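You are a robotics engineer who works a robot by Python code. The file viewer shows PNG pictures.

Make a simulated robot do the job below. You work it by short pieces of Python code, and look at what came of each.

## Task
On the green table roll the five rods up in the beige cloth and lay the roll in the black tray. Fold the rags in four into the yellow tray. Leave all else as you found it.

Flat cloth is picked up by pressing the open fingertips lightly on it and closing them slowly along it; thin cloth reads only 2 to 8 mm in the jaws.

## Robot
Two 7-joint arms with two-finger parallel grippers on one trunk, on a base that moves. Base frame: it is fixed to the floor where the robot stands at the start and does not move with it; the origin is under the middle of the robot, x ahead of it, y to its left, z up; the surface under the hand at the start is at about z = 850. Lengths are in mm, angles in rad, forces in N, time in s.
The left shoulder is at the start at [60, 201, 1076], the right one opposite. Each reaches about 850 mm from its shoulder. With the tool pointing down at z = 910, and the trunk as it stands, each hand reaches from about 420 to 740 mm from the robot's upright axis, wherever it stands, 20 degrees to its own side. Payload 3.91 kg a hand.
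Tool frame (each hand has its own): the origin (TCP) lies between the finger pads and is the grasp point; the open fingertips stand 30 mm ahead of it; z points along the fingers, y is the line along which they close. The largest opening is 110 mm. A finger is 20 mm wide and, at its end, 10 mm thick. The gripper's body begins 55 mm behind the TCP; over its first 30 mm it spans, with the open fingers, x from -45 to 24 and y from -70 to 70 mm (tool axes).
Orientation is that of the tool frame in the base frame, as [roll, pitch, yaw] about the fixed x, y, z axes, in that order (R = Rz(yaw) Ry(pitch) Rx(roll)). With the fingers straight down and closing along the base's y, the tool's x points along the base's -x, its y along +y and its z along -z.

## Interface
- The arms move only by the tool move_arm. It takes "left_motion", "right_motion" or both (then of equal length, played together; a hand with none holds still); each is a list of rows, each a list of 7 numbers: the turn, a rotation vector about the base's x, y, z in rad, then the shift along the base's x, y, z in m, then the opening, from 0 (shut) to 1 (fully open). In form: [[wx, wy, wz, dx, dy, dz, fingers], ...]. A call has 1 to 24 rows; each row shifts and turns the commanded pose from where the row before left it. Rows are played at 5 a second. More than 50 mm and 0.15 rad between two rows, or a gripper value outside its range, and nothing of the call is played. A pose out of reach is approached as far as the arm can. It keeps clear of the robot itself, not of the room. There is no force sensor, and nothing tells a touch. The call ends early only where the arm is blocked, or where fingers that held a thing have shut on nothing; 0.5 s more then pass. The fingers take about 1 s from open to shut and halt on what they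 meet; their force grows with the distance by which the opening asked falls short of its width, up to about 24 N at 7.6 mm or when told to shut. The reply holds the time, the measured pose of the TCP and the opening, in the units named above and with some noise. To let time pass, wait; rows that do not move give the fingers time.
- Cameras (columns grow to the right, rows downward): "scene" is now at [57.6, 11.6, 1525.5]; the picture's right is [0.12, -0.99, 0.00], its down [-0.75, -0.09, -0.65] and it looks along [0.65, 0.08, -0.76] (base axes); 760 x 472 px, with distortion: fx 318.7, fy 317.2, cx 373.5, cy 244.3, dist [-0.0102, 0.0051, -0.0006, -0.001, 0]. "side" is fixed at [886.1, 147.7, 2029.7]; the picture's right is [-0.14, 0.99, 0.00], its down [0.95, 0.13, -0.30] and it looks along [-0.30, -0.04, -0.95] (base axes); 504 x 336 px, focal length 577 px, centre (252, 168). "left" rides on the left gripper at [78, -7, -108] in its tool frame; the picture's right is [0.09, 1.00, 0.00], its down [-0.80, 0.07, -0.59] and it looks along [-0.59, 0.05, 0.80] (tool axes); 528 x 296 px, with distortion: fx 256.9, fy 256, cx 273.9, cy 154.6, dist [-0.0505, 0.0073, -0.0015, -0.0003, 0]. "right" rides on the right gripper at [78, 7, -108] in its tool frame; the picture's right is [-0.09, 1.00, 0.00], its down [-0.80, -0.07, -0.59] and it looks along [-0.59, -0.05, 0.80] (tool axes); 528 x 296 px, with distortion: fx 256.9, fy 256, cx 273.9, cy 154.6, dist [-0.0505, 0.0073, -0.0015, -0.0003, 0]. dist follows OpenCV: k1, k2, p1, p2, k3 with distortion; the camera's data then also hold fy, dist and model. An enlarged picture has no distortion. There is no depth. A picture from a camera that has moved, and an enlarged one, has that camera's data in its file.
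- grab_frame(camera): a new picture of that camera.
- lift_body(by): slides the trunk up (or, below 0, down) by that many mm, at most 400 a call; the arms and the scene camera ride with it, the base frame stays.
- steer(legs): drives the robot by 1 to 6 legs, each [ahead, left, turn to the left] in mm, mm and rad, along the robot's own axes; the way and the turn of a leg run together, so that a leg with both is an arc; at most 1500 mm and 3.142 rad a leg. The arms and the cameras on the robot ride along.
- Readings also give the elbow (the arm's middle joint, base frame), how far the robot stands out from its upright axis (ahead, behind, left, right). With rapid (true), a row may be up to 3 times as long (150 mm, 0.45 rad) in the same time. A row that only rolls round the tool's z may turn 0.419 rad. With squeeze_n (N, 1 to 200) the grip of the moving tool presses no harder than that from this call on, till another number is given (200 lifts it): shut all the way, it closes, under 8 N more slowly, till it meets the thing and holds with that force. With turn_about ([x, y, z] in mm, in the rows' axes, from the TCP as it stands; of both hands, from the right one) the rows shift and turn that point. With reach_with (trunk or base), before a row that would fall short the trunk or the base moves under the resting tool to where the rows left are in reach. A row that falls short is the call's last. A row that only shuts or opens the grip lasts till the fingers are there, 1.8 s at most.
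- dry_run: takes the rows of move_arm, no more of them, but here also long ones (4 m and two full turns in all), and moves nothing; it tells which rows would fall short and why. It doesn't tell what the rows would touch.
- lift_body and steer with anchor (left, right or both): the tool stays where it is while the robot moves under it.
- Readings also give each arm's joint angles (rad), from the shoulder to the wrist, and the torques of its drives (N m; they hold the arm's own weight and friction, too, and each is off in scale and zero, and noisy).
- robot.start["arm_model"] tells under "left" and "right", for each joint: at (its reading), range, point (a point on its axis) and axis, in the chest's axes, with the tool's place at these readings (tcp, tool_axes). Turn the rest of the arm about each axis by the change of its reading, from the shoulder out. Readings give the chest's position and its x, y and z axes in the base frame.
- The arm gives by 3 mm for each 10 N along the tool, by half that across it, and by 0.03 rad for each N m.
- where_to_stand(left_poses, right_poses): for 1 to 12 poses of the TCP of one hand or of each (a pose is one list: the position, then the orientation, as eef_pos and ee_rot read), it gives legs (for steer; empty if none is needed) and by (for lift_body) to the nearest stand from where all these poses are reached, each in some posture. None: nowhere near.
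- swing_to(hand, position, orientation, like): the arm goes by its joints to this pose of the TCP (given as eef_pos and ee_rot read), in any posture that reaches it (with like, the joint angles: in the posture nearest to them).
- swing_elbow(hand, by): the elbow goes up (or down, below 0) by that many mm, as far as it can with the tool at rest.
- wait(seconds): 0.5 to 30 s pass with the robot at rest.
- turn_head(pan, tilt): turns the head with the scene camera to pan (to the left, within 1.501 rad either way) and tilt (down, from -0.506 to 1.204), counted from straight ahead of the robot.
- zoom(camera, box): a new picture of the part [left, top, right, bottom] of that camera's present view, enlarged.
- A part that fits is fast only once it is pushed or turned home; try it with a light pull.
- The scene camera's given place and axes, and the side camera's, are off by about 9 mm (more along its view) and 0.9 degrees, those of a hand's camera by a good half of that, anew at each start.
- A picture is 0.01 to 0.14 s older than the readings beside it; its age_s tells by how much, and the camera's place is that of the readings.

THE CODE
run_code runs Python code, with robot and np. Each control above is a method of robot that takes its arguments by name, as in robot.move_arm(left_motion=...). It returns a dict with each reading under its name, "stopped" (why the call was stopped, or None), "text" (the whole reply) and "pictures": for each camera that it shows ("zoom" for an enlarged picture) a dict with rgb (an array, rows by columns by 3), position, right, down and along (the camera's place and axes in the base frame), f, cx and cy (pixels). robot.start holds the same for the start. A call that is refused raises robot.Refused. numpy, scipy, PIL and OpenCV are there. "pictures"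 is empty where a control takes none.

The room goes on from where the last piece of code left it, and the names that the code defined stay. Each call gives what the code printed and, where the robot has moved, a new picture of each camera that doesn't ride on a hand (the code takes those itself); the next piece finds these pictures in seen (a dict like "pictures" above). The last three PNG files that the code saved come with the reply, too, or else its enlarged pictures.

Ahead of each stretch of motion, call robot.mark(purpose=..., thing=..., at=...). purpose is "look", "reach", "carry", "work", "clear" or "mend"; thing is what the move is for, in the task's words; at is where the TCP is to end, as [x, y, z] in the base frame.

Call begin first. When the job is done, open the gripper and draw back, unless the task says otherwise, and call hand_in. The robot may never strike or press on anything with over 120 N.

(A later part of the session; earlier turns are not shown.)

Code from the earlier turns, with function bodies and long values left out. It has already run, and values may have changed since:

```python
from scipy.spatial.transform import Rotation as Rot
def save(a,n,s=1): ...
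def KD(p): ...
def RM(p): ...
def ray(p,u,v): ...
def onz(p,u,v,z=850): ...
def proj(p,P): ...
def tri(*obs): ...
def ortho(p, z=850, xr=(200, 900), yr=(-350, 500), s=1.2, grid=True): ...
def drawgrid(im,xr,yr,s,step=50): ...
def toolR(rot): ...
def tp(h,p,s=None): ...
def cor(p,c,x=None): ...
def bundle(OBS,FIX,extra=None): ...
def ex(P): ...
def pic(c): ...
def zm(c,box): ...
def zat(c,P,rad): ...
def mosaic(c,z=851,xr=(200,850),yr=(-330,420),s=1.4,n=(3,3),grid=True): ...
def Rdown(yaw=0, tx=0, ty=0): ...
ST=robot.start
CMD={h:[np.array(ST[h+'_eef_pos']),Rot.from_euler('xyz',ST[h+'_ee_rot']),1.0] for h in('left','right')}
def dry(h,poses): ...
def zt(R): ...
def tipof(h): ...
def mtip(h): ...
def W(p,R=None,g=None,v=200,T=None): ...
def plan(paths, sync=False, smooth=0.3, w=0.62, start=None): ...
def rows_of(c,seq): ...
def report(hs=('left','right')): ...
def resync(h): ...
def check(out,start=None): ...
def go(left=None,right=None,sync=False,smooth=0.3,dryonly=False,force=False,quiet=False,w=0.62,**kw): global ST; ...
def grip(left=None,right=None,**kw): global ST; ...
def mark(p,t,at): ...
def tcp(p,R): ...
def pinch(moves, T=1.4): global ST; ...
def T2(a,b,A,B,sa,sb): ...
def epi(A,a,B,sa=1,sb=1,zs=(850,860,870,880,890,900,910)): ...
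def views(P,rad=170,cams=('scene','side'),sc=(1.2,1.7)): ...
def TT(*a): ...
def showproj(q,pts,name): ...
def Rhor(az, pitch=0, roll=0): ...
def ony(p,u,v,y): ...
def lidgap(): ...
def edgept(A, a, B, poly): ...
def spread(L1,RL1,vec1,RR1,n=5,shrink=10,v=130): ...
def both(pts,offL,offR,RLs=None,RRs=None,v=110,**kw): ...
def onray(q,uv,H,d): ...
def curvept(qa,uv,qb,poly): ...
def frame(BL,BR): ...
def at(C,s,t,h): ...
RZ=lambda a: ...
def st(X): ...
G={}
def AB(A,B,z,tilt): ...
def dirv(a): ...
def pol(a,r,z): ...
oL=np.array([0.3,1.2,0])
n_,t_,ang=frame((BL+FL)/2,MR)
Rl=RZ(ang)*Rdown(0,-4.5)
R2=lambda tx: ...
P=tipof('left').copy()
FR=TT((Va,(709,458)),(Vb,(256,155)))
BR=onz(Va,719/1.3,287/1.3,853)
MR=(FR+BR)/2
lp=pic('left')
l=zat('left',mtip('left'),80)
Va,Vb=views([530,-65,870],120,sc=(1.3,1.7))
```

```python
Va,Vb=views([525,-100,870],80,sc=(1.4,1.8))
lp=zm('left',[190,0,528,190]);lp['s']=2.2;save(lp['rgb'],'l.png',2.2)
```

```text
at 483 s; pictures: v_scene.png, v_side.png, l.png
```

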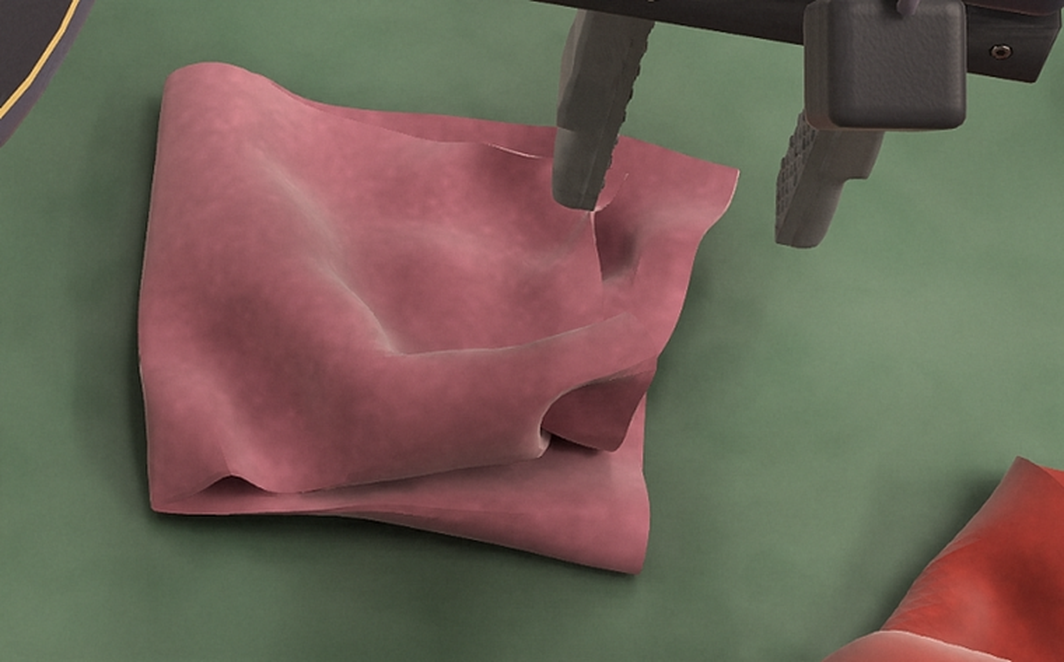

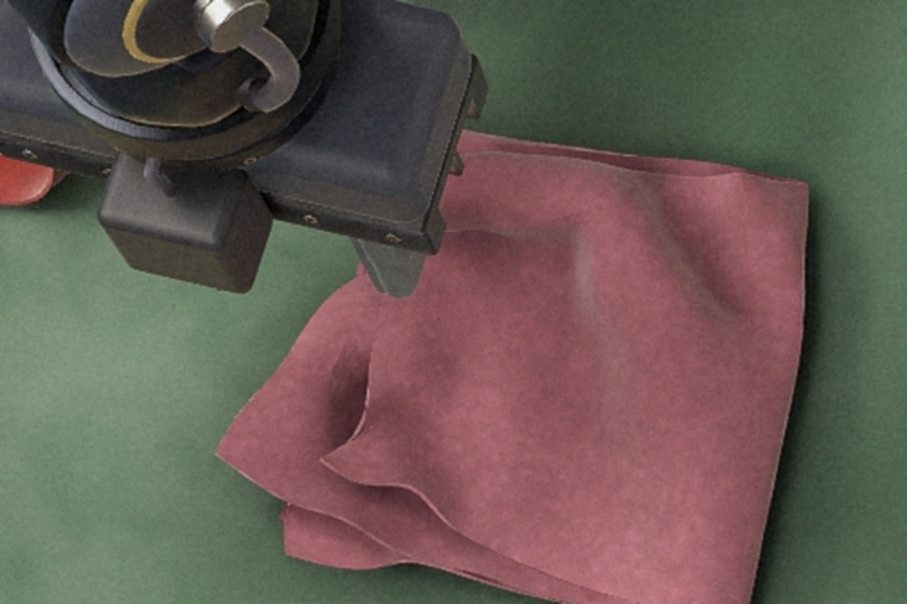

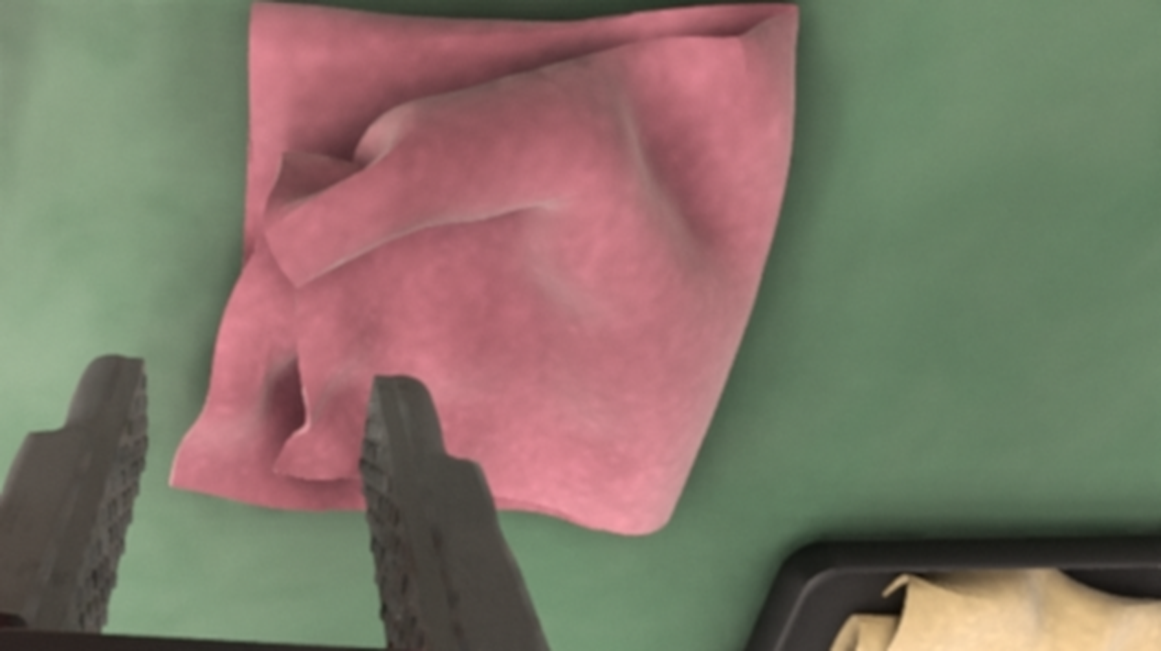

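```python
def st(X): 
    d=np.array(X)-MR;return (round(d@n_),round(d@t_),round(X[2]))
for nm,a in [('curl tip',[(Va,(625,315)),(lp,(300,287))]),('curl root',[(Va,(390,353)),(lp,(555,207))]),('inner near',[(Va,(620,450)),(lp,(285,152))]),('outer bend',[(Va,(541,455)),(lp,(385,115))]),('FR',[(Va,(641,572)),(lp,(252,3))]),('O',[(Va,(152,510)),(lp,(797,7)),(Vb,(808,183))]),('C3',[(Va,(739,171)),(lp,(170,485)),(Vb,(217,455))]),('C4',[(Va,(627,175)),(lp,(275,470)),(Vb,(322,460))]),('spine far',[(Va,(175,72)),(lp,(660,528))])]:
    X=TT(*a);G[nm]=X;print('    ',nm,st(X))
print(st(onz(Vb,285/1.8,555/1.8,853)))
```

```text
[ 519.1 -120.4  888. ] [1.1 1.1]
     curl tip (-11, 8, 888)
[506.5 -65.6 878.5] [1.9 1.9]
     curl root (-29, 62, 878)
[ 497.6 -123.3  862.1] [1.2 1.2]
     inner near (-32, 4, 862)
[ 489.  -102.6  869.6] [0.8 0.8]
     outer bend (-43, 24, 870)
[ 470.1 -129.6  852.6] [1.7 1.7]
     FR (-59, -5, 853)
[471.2 -12.5 852.6] [2.3 2.5 1.5]
     O (-69, 112, 853)
[ 578.7 -154.5  873.1] [1.4 1.7 0.3]
     C3 (51, -20, 873)
[ 575.4 -126.3  871.1] [1.4 1.4 0.2]
     C4 (45, 8, 871)
[610.1  -8.1 852. ] [0.6 0.6]
     spine far (69, 128, 852)
(69, 1, 853)
at 483 s; pictures: none, as the robot has not moved
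```

```python
oL=np.array([0.4,1.0,0])
f=lambda s,t: at(MR,s,t,0)*[1,1,0]
A=f(32,24);B0=f(4,22);B1=f(-62,12)
mark('work','pink rag (smooth the fold)',tcp((A+B1)/2+[0,0,856],Rdown(-90)))
go(left=[W(**AB(B0,A,915,0),v=130),W(**AB(B0,A,856.0,0),v=55)])
l=pic('left');save(l['rgb'],'l0.png',1.6)
go(left=[W(**AB((B0+B1)/2,A,856.0,0),T=1.2),W(**AB(B1,A,856.0,0),T=1.2)],smooth=0)
l=pic('left');save(l['rgb'],'l.png',1.6)
q=zat('scene',[525,-80,860],110);save(q['rgb'],'s.png',1.2)
```

```text
left tip [ 549.8 -108.1  855.5] err [-0.2 -0.6 -0.5] rot err 0.009 open 18.2 elbow [349.0, 98.0, 1217.0] q [-0.47  1.28  0.18  0.95 -0.51  1.16 -0.79] tau [ -9.2 -14.3   2.   -4.    0.   -0.    0. ]
t 487.2 out [670.0, 290.0, 290.0, 370.0] chest [2.9, -1.0, 1075.9] base [-3.0, -1.9, -0.001]
left tip [ 516.3 -109.9  855.6] err [-0.4 -0.4 -0.4] rot err 0.008 open 84.6 elbow [338.0, 101.0, 1240.0] q [-0.5   1.21  0.16  1.12 -0.51  1.08 -0.67] tau [ -9.4 -14.    2.3  -4.    0.1   0.2   0.1]
t 490.0 out [670.0, 290.0, 300.0, 370.0] chest [2.9, -1.0, 1075.9] base [-3.0, -1.9, -0.001]
at 490 s; pictures: scene, side, l0.png, l.png, s.png
```

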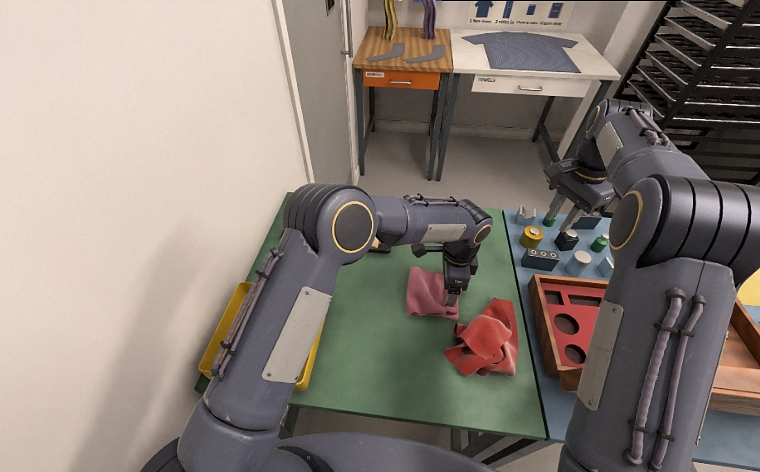

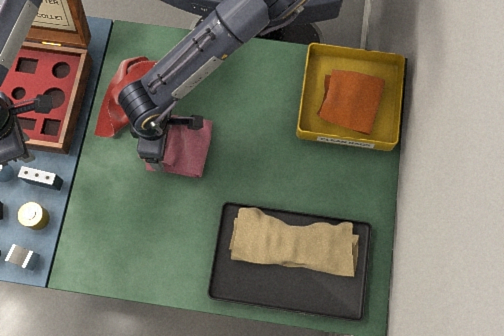

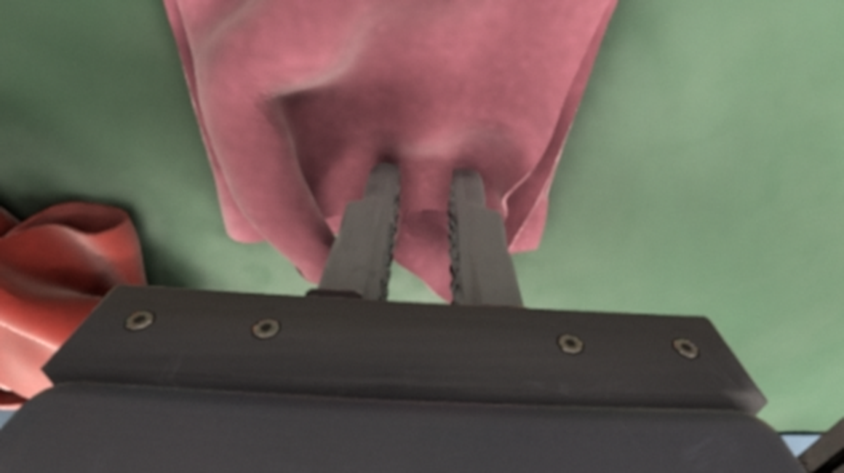

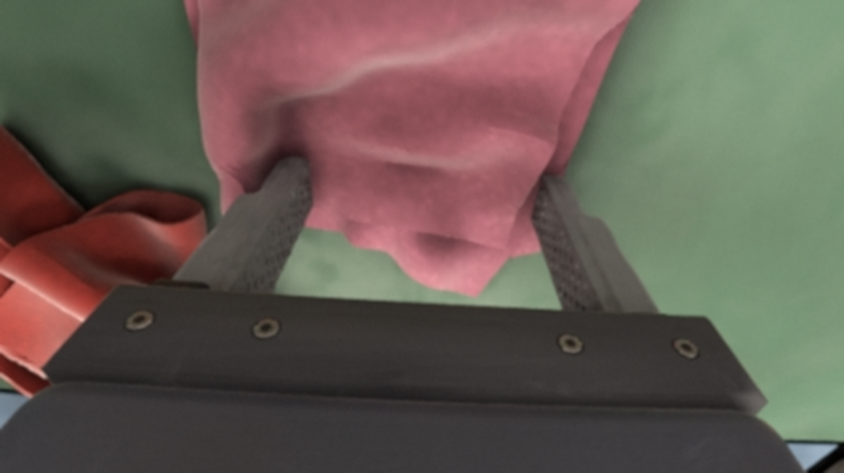

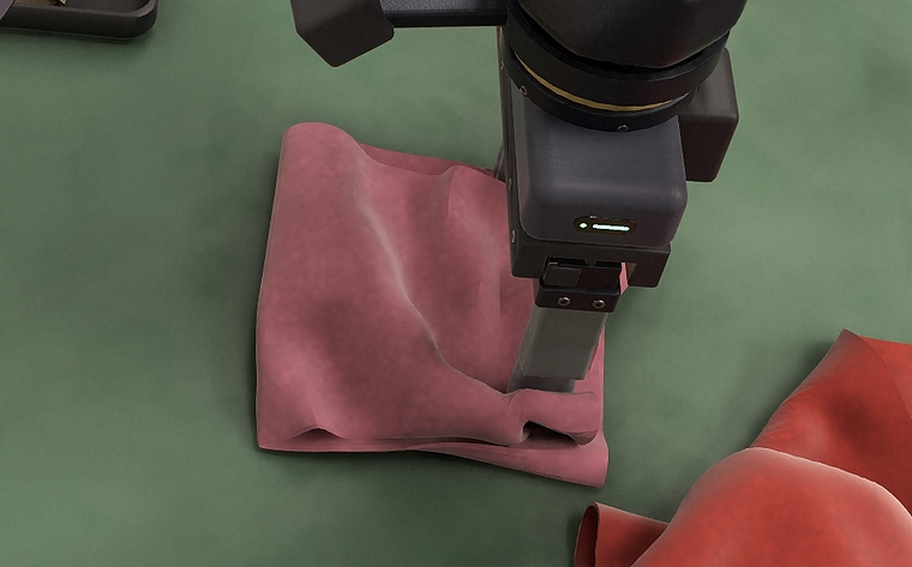

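```python
mark('reach','pink rag (folded side)',tcp([512,-28,851],Rdown(-3)))
go(left=[W(mtip('left')+oL+[2,0,32],None,80,v=80),W([512,-25,915],Rdown(-3,-4),50,v=150)])
Va,Vb=views([500,-80,865],110,sc=(1.4,1.9))
lp=pic('left');lp['s']=2;save(lp['rgb'],'l.png',2)
```

```text
left tip [512.  -25.2 914.6] err [-0.  -0.2 -0.4] rot err 0.003 open 49.9 elbow [290.0, 141.0, 1316.0] q [-0.54  0.92 -0.14  1.38 -0.17  0.97  0.51] tau [ -7.4 -11.8   1.6  -4.6   0.2   0.1  -0. ]
t 493.9 out [670.0, 290.0, 300.0, 370.0] chest [2.8, -0.8, 1075.9] base [-3.0, -1.9, -0.001]
at 494 s; pictures: scene, side, v_scene.png, v_side.png, l.png
```

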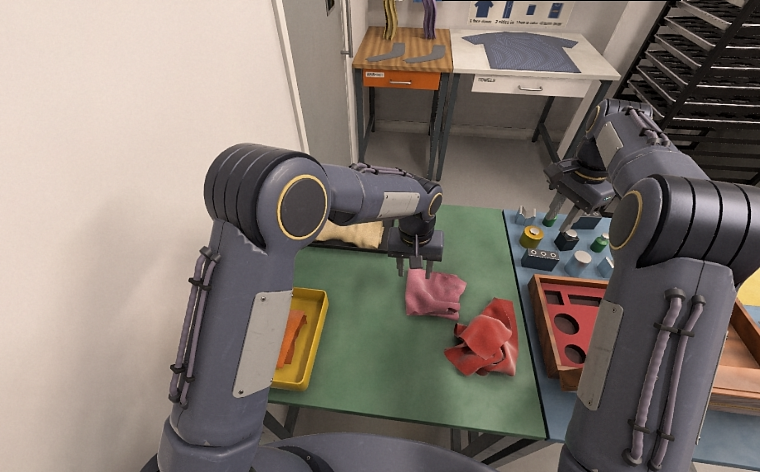

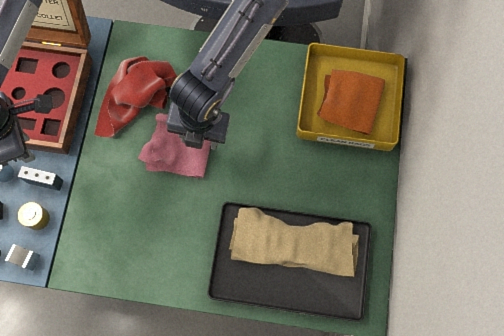

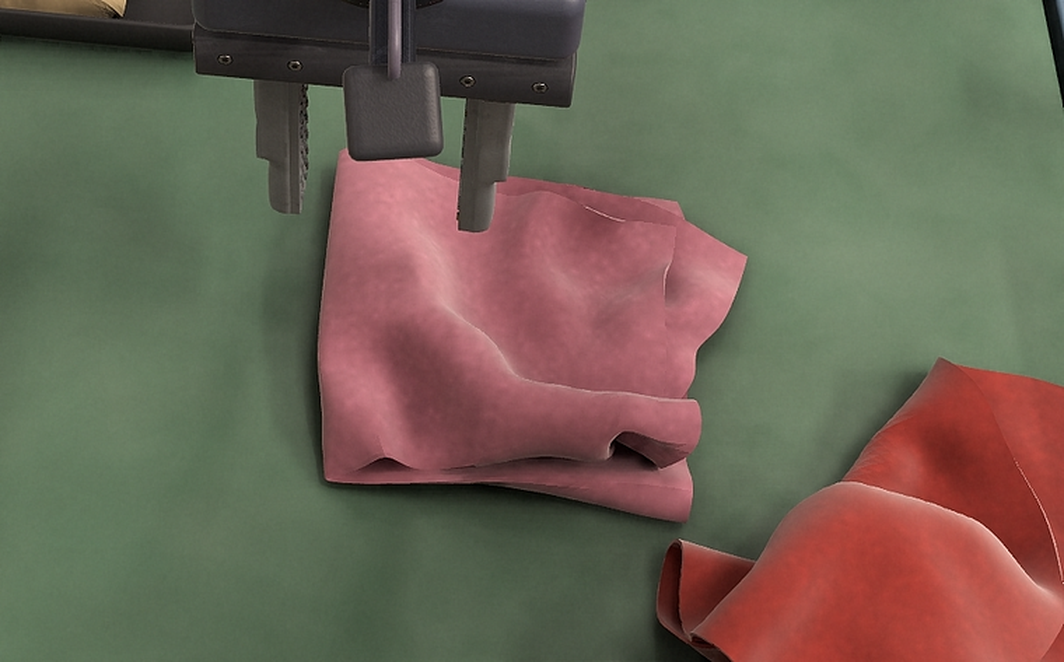

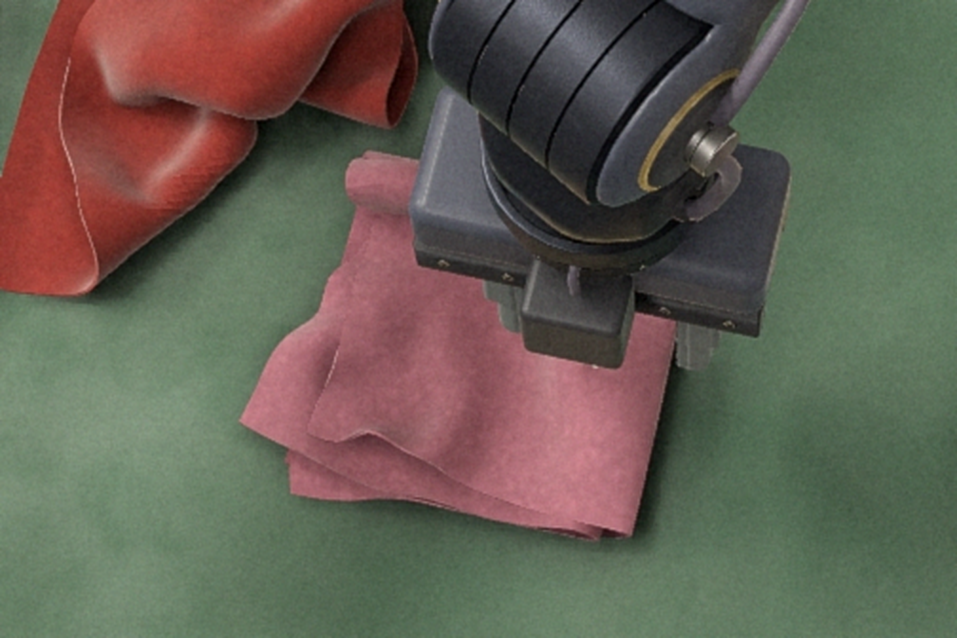

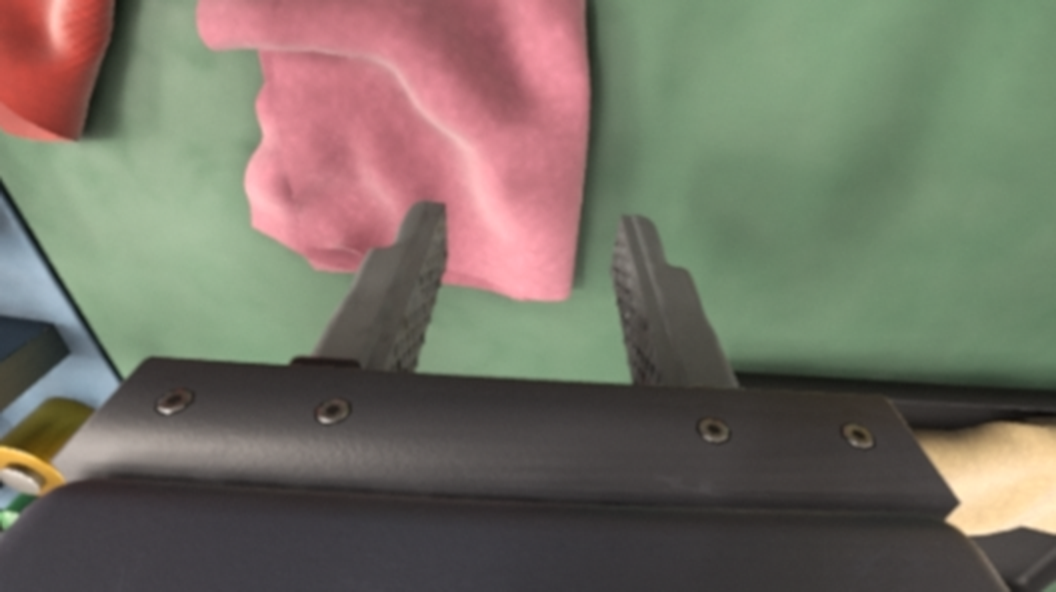

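```python
F1=TT((Vb,(632,535)),(lp,(568,298)));F0=onz(Va,325/1.4,481/1.4,855);print(F0)
for uv in [(585,10),(589,90),(582,200)]: print(onz(lp,uv[0]/2,uv[1]/2,862))
print(onz(Vb,598/1.9,540/1.9,860))
```

```text
[569.9 -12.8 861.9] [1. 1.]
[439.372 -14.202 855.   ]
[456.189 -14.448 862.   ]
[480.898 -11.296 862.   ]
[522.412 -10.865 862.   ]
[572.96 -23.57 860.  ]
at 494 s; pictures: none, as the robot has not moved
```

```python
Rf=Rdown(0,-6.0)
P=np.array([508.,-11-18,0])+oL
go(left=[W(P+[0,2,880],Rf,47,v=90),W(P+[0,0,851.3],Rf,45,v=40)])
l=zat('left',mtip('left'),50);save(l['rgb'],'l0.png',1.4)
pinch({'left':[0,0,0]},T=2.0);report(['left'])
l=zat('left',mtip('left'),50);save(l['rgb'],'l.png',1.4)
q=zat('side',[520,-40,860],90);save(q['rgb'],'s.png',1.7)
```

```text
left tip [507.9 -27.  853.3] err [-0.5  1.   2. ] rot err 0.007 open 45.3 elbow [311.0, 133.0, 1292.0] q [-0.5   1.01 -0.14  1.44 -0.15  0.8   0.54] tau [-8.3 -9.8  1.3 -3.4  0.4 -0.5  0.1]
t 495.9 out [670.0, 290.0, 300.0, 370.0] chest [2.4, -0.6, 1076.0] base [-3.0, -1.9, -0.001]
open 3.2 29.9 None
left tip [508.8 -29.  852.9] err [ 0.4 -1.   1.6] rot err 0.005 open 3.2 elbow [313.0, 134.0, 1290.0] q [-0.5   1.02 -0.13  1.43 -0.15  0.8   0.53] tau [ -7.1 -10.6   0.9  -2.9   0.1   0.1   0. ]
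t 500.7 out [670.0, 290.0, 300.0, 370.0] chest [2.6, -0.8, 1075.9] base [-3.0, -1.9, -0.001]
at 501 s; pictures: scene, side, l0.png, l.png, s.png
```

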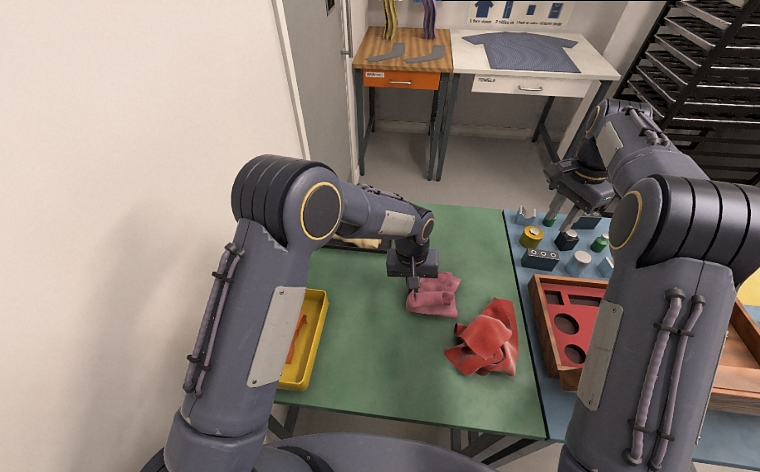

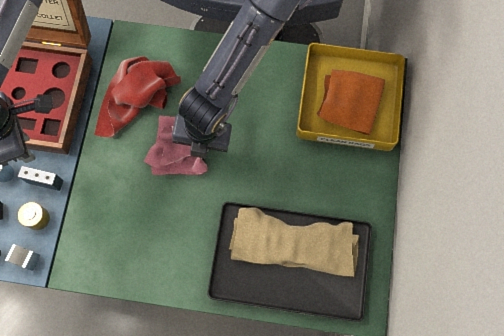

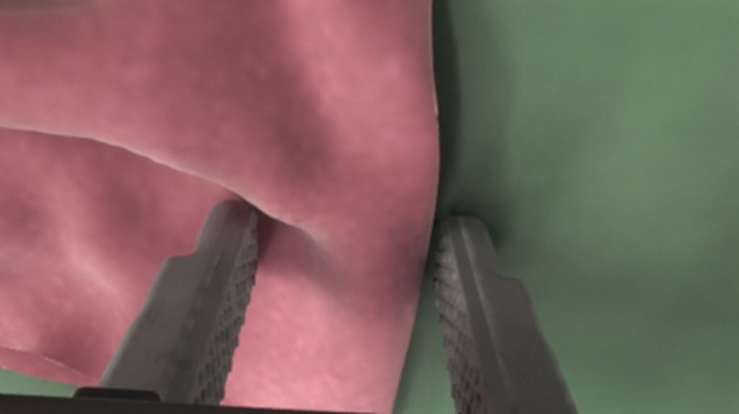

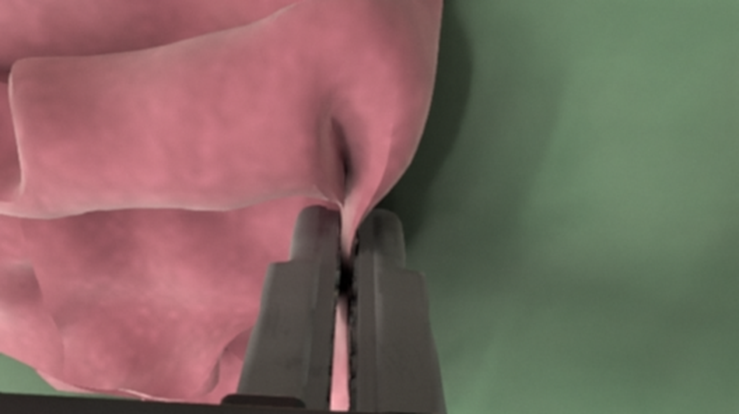

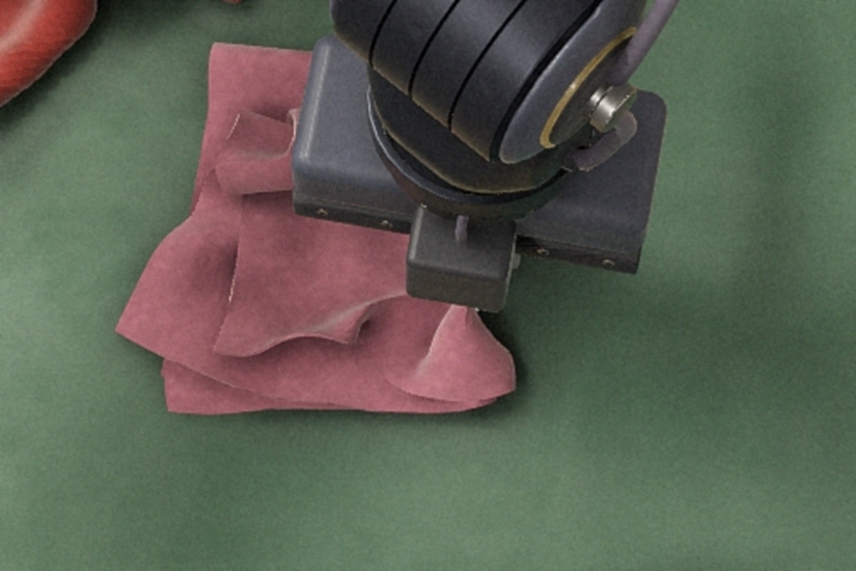

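```python
mark('mend','pink rag (pinch the fold again)',tcp([508,-52,853],Rf))
go(left=[W(tipof('left')+[0,-1,0],Rf,50,T=1.8)],smooth=0)
l=zat('left',mtip('left'),60);save(l['rgb'],'l.png',1.6);lp=l;lp['s']=1.6
Va,Vb=views([510,-60,860],90,sc=(1.3,1.7))
```

```text
left tip [508.1 -33.5 853.8] err [-0.3 -4.5  2.5] rot err 0.006 open 49.0 elbow [311.0, 132.0, 1291.0] q [-0.51  1.02 -0.13  1.43 -0.15  0.8   0.53] tau [ -2.6 -10.3  -1.1  -1.6  -1.1   0.8   0. ]
t 504.3 out [670.0, 290.0, 300.0, 370.0] chest [2.5, -1.4, 1075.9] base [-3.0, -1.9, -0.001]
at 504 s; pictures: scene, side, l.png, v_scene.png, v_side.png
```

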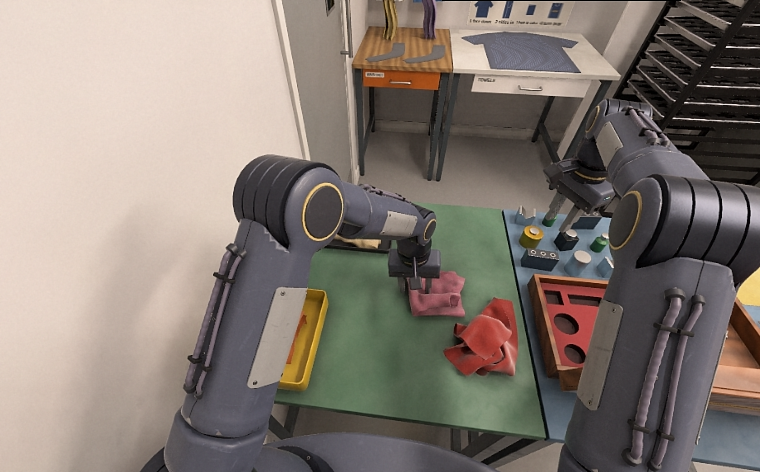

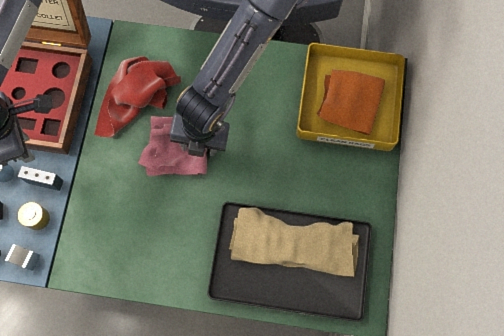

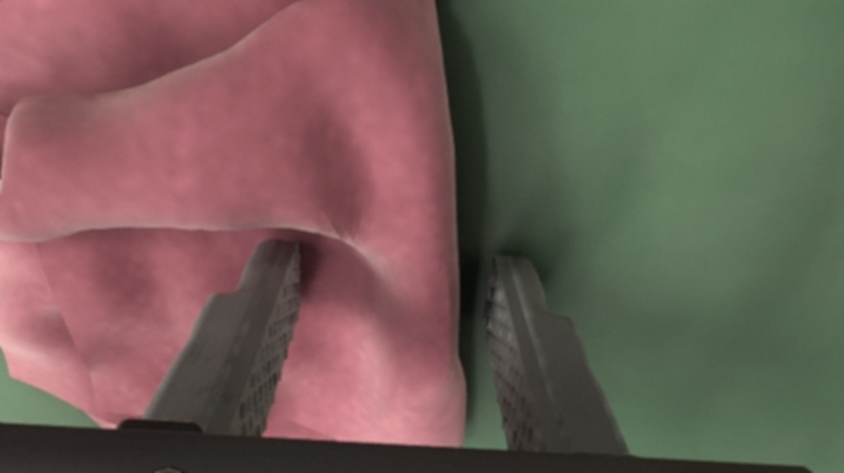

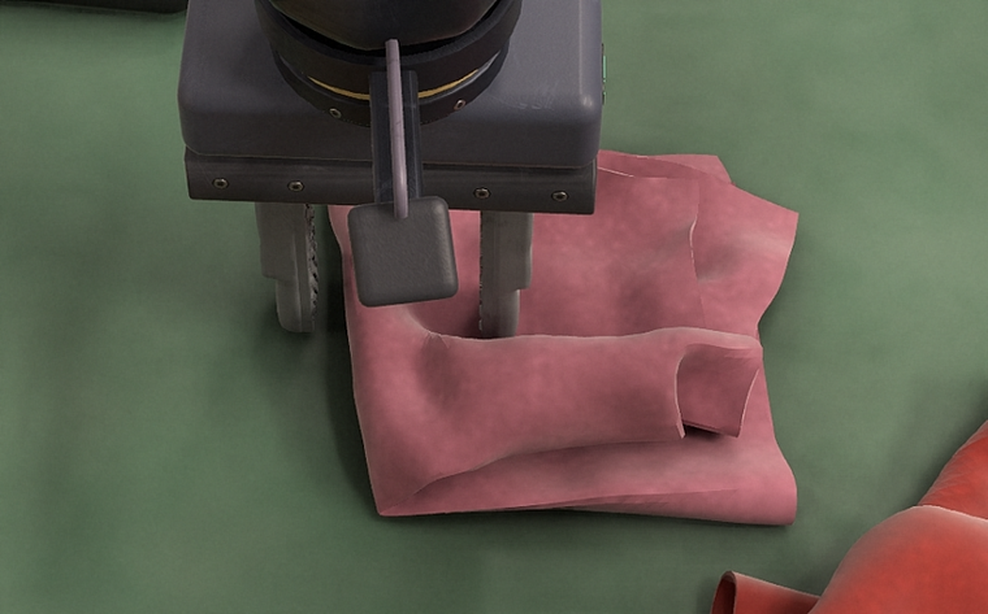

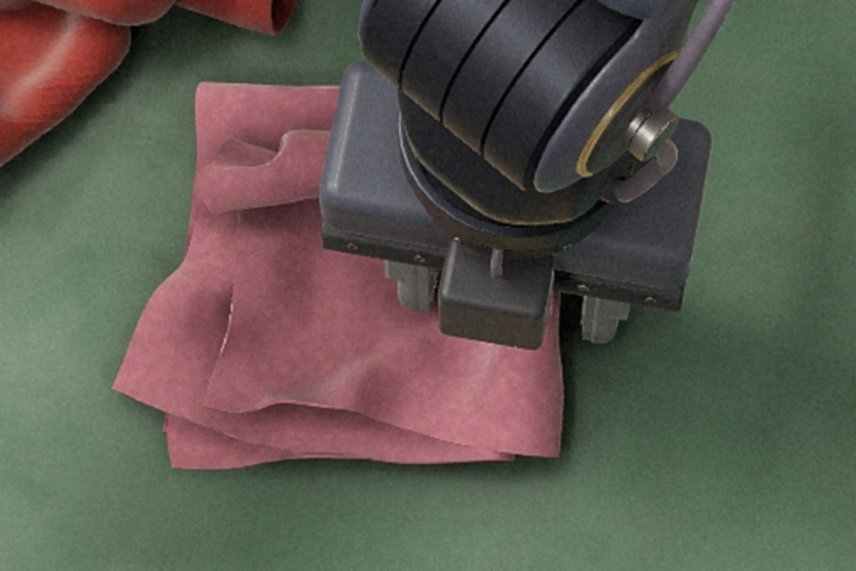

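```python
def pinch2(h,A,az,g0,hs,zc,n=12,thmax=14):
    # inner pad edge stays at A (height zc); the outer finger lies toward azimuth az and stays low while the jaws close
    global ST
    d=dirv(az);yaw=az-90
    cur=CMD[h][1]
    base=min([Rdown(yaw),Rdown(yaw+180)],key=lambda r:(r*cur.inv()).magnitude())
    ax=np.cross([0,0,1.],d);out=[]
    for i in range(n+1):
        g=g0*(1-i/n);ge=max(g,5)
        th=min(np.radians(thmax),np.arcsin(min(1,hs/ge)))
        Rt=Rot.from_rotvec(ax*th);R=Rt*base
        p=np.array([A[0],A[1],zc])+Rt.apply(d)*ge/2
        out.append([np.array(tcp(p,R),float),R,g/110])
    out.append(list(out[-1]))
    ST=robot.move_arm(**{h+'_motion':rows_of(CMD[h],out)});CMD[h]=list(out[-1])
    print('open',ST[h+'_opening'],ST['stopped'])
pinch2('left',[508.4,-56.5],90,49,4.0,853.0)
report(['left'])
l=zat('left',mtip('left'),50);save(l['rgb'],'l.png',1.4)
Va,Vb=views([510,-60,860],90,sc=(1.3,1.7))
```

```text
open 3.5 None
left tip [508.8 -55.6 853.6] err [ 0.4 -1.5  1.2] rot err 0.005 open 3.5 elbow [320.0, 151.0, 1286.0] q [-0.43  1.01 -0.05  1.45 -0.08  0.72  0.47] tau [ -7.1 -11.    1.   -3.    0.    0.2   0. ]
t 507.7 out [670.0, 290.0, 290.0, 370.0] chest [2.7, -0.8, 1075.9] base [-3.0, -2.0, -0.001]
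at 508 s; pictures: scene, side, l.png, v_scene.png, v_side.png
```

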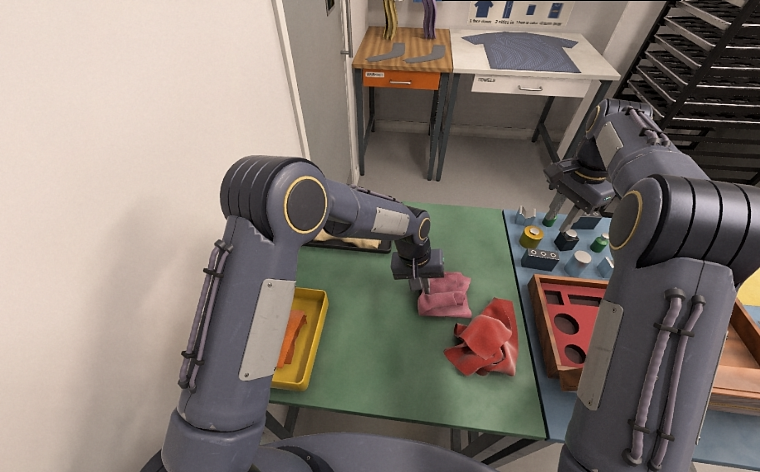

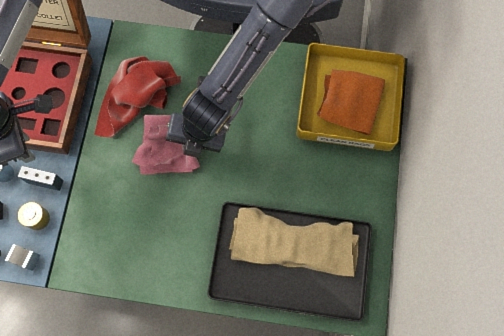

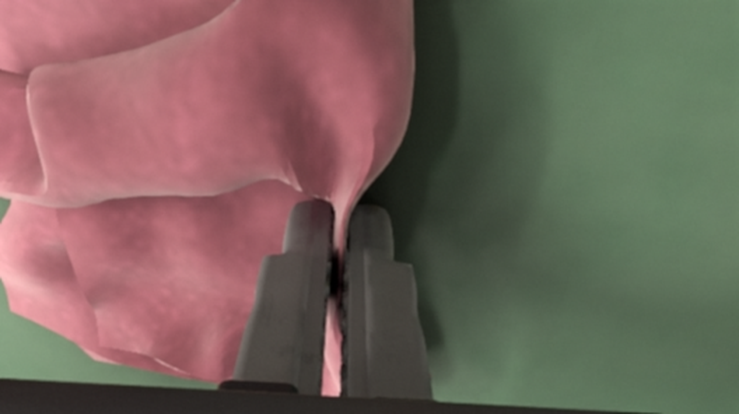

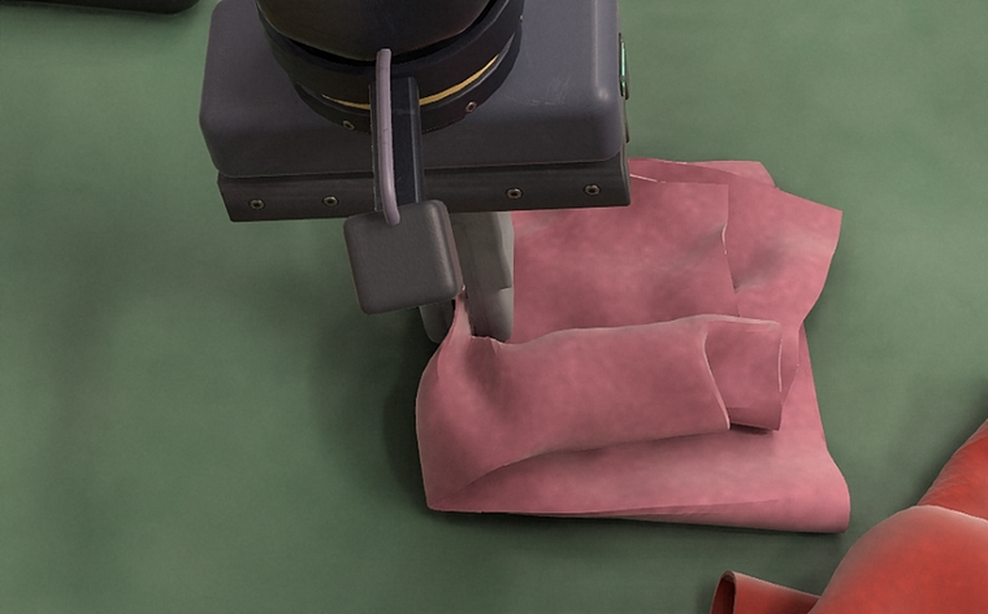

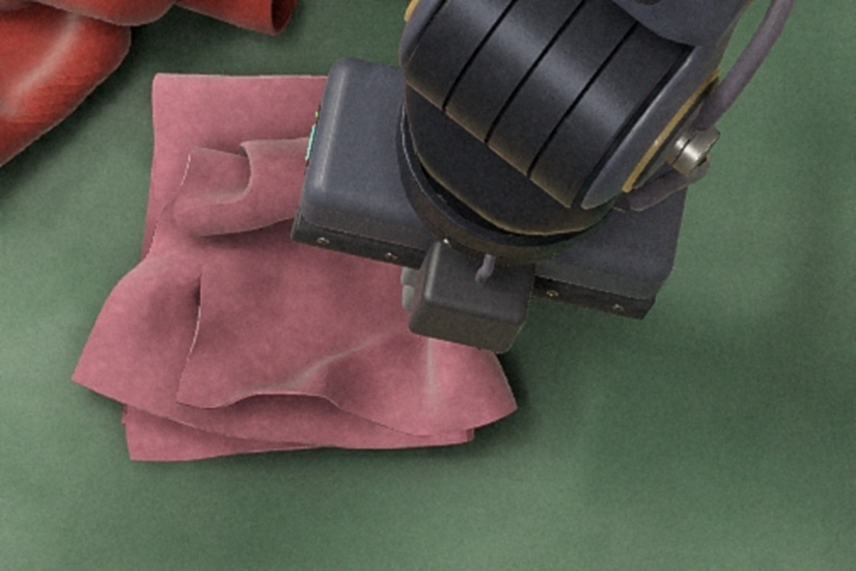

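```python
P=tipof('left').copy()
go(left=[W(P+[0,-3,32],Rdown(0,-6),v=40)])
l=zat('left',mtip('left'),70);save(l['rgb'],'l.png',1.4)
Va,Vb=views([520,-70,865],80,sc=(1.3,1.8))
```

```text
left tip [507.5 -57.5 884.6] err [-0.9 -0.4  0.2] rot err 0.006 open 3.0 elbow [301.0, 122.0, 1300.0] q [-0.56  1.   -0.13  1.37 -0.14  0.89  0.58] tau [ -8.2 -12.7   0.9  -4.   -0.   -0.1   0.1]
t 509.1 out [670.0, 290.0, 300.0, 370.0] chest [2.8, -0.9, 1075.9] base [-3.0, -1.9, -0.001]
at 509 s; pictures: scene, side, l.png, v_scene.png, v_side.png
```

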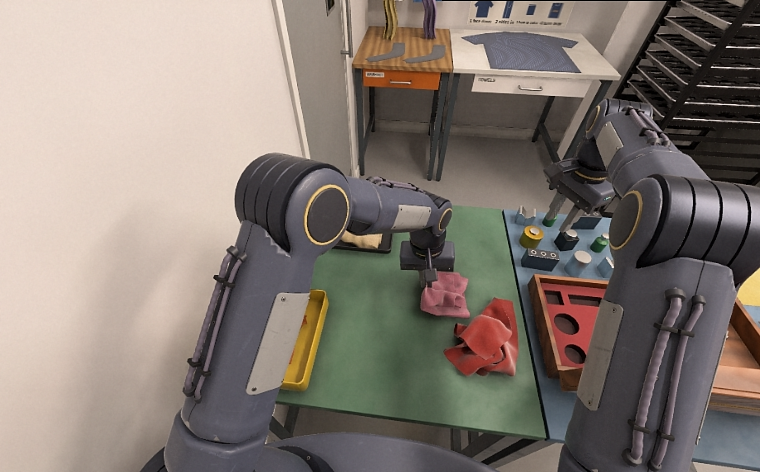

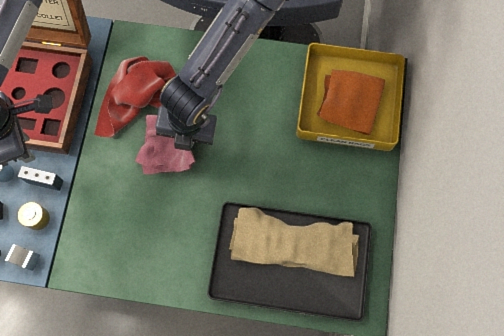

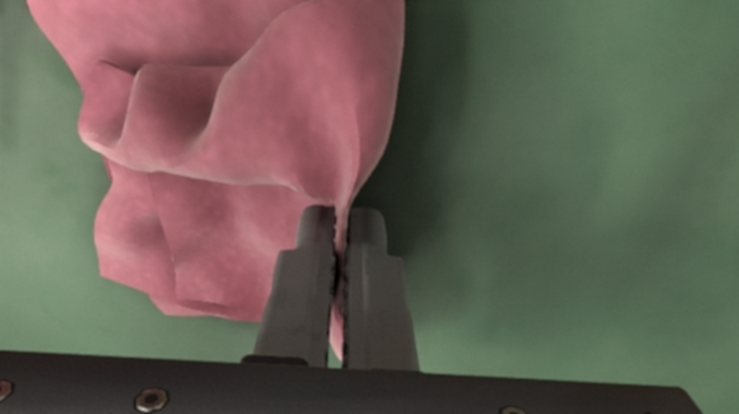

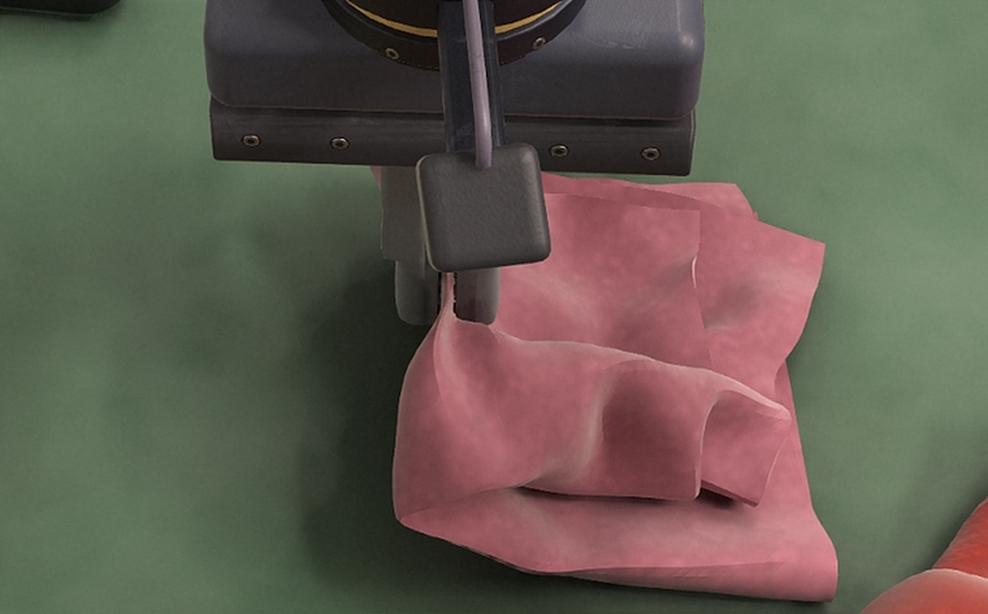

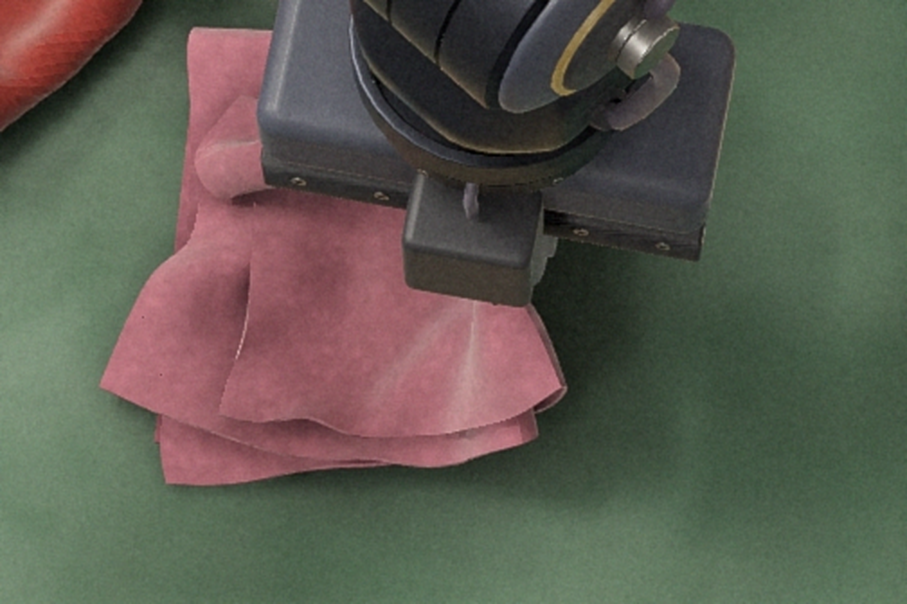

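```python
print('now inner',onz(Vb,537/1.8,437/1.8,860),onz(Vb,450/1.8,465/1.8,860),'outer',onz(Vb,565/1.8,388/1.8,860),'C3',onz(Vb,101/1.8,386/1.8,860),'C1',onz(Vb,166/1.8,483/1.8,853))
Vold=zat('side',[510,-60,860],90)
Vb0=views([510,-60,860],90,sc=(1.3,1.7))[1]
print('before inner',onz(Vb0,472/1.7,440/1.7,860),onz(Vb0,400/1.7,448/1.7,860),'outer',onz(Vb0,517/1.7,408/1.7,860),'C3',onz(Vb0,72/1.7,379/1.7,860),'C1',onz(Vb0,131/1.7,460/1.7,853))
q=zat('side',[560,-55,870],45);save(q['rgb'],'s.png',1.8)
```

```text
now inner [553.07  -40.989 860.   ] [564.59  -63.042 860.   ] outer [538.046 -35.974 860.   ] C3 [ 557.042 -162.28   860.   ] C1 [ 579.727 -140.503  853.   ]
before inner [559.86 -36.1  860.  ] [566.103 -58.693 860.   ] outer [546.933 -23.618 860.   ] C3 [ 559.453 -168.946  860.   ] C1 [ 581.665 -145.867  853.   ]
at 509 s; pictures: v_scene.png, v_side.png, s.png
```

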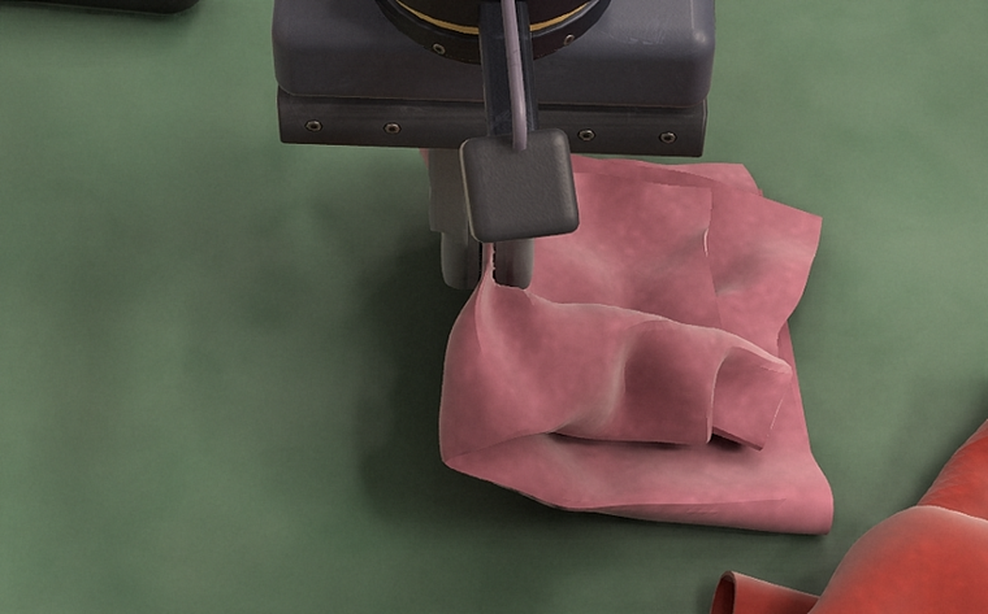

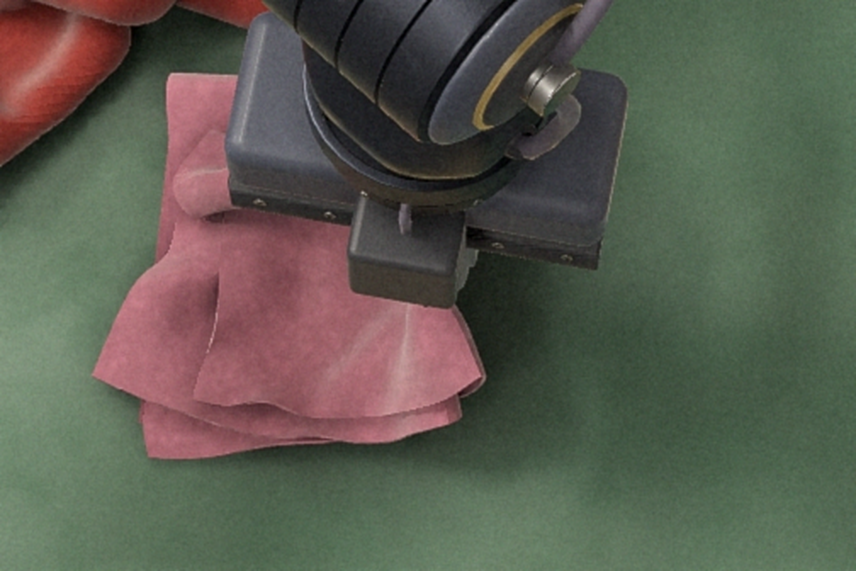

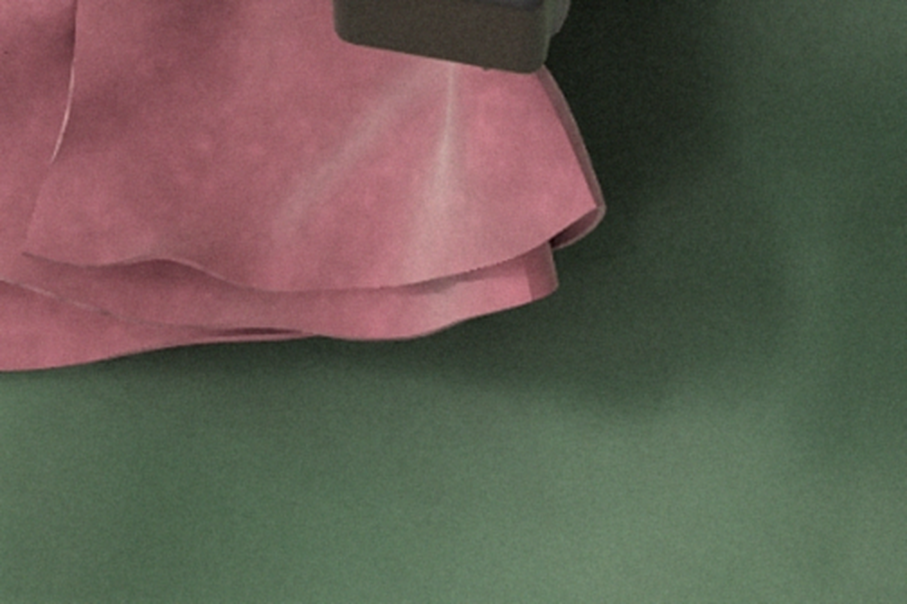

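```python
mark('carry','pink rag',tcp([348,285,872],Rdown(-4,12)))
go(left=[W([506,-72,922],Rdown(0,-6),v=50)])
l=zat('left',mtip('left'),90);save(l['rgb'],'l.png',1.4)
Va,Vb=views([520,-85,885],85,sc=(1.3,1.8))
```

```text
left tip [505.8 -72.8 922. ] err [-0.2 -0.8 -0. ] rot err 0.006 open 3.0 elbow [288.0, 120.0, 1312.0] q [-0.6   0.96 -0.12  1.32 -0.13  0.98  0.6 ] tau [ -8.3 -12.7   1.2  -4.3   0.1  -0.2   0.1]
t 510.8 out [670.0, 290.0, 300.0, 370.0] chest [2.9, -0.9, 1075.9] base [-3.0, -1.9, -0.001]
at 511 s; pictures: scene, side, l.png, v_scene.png, v_side.png
```

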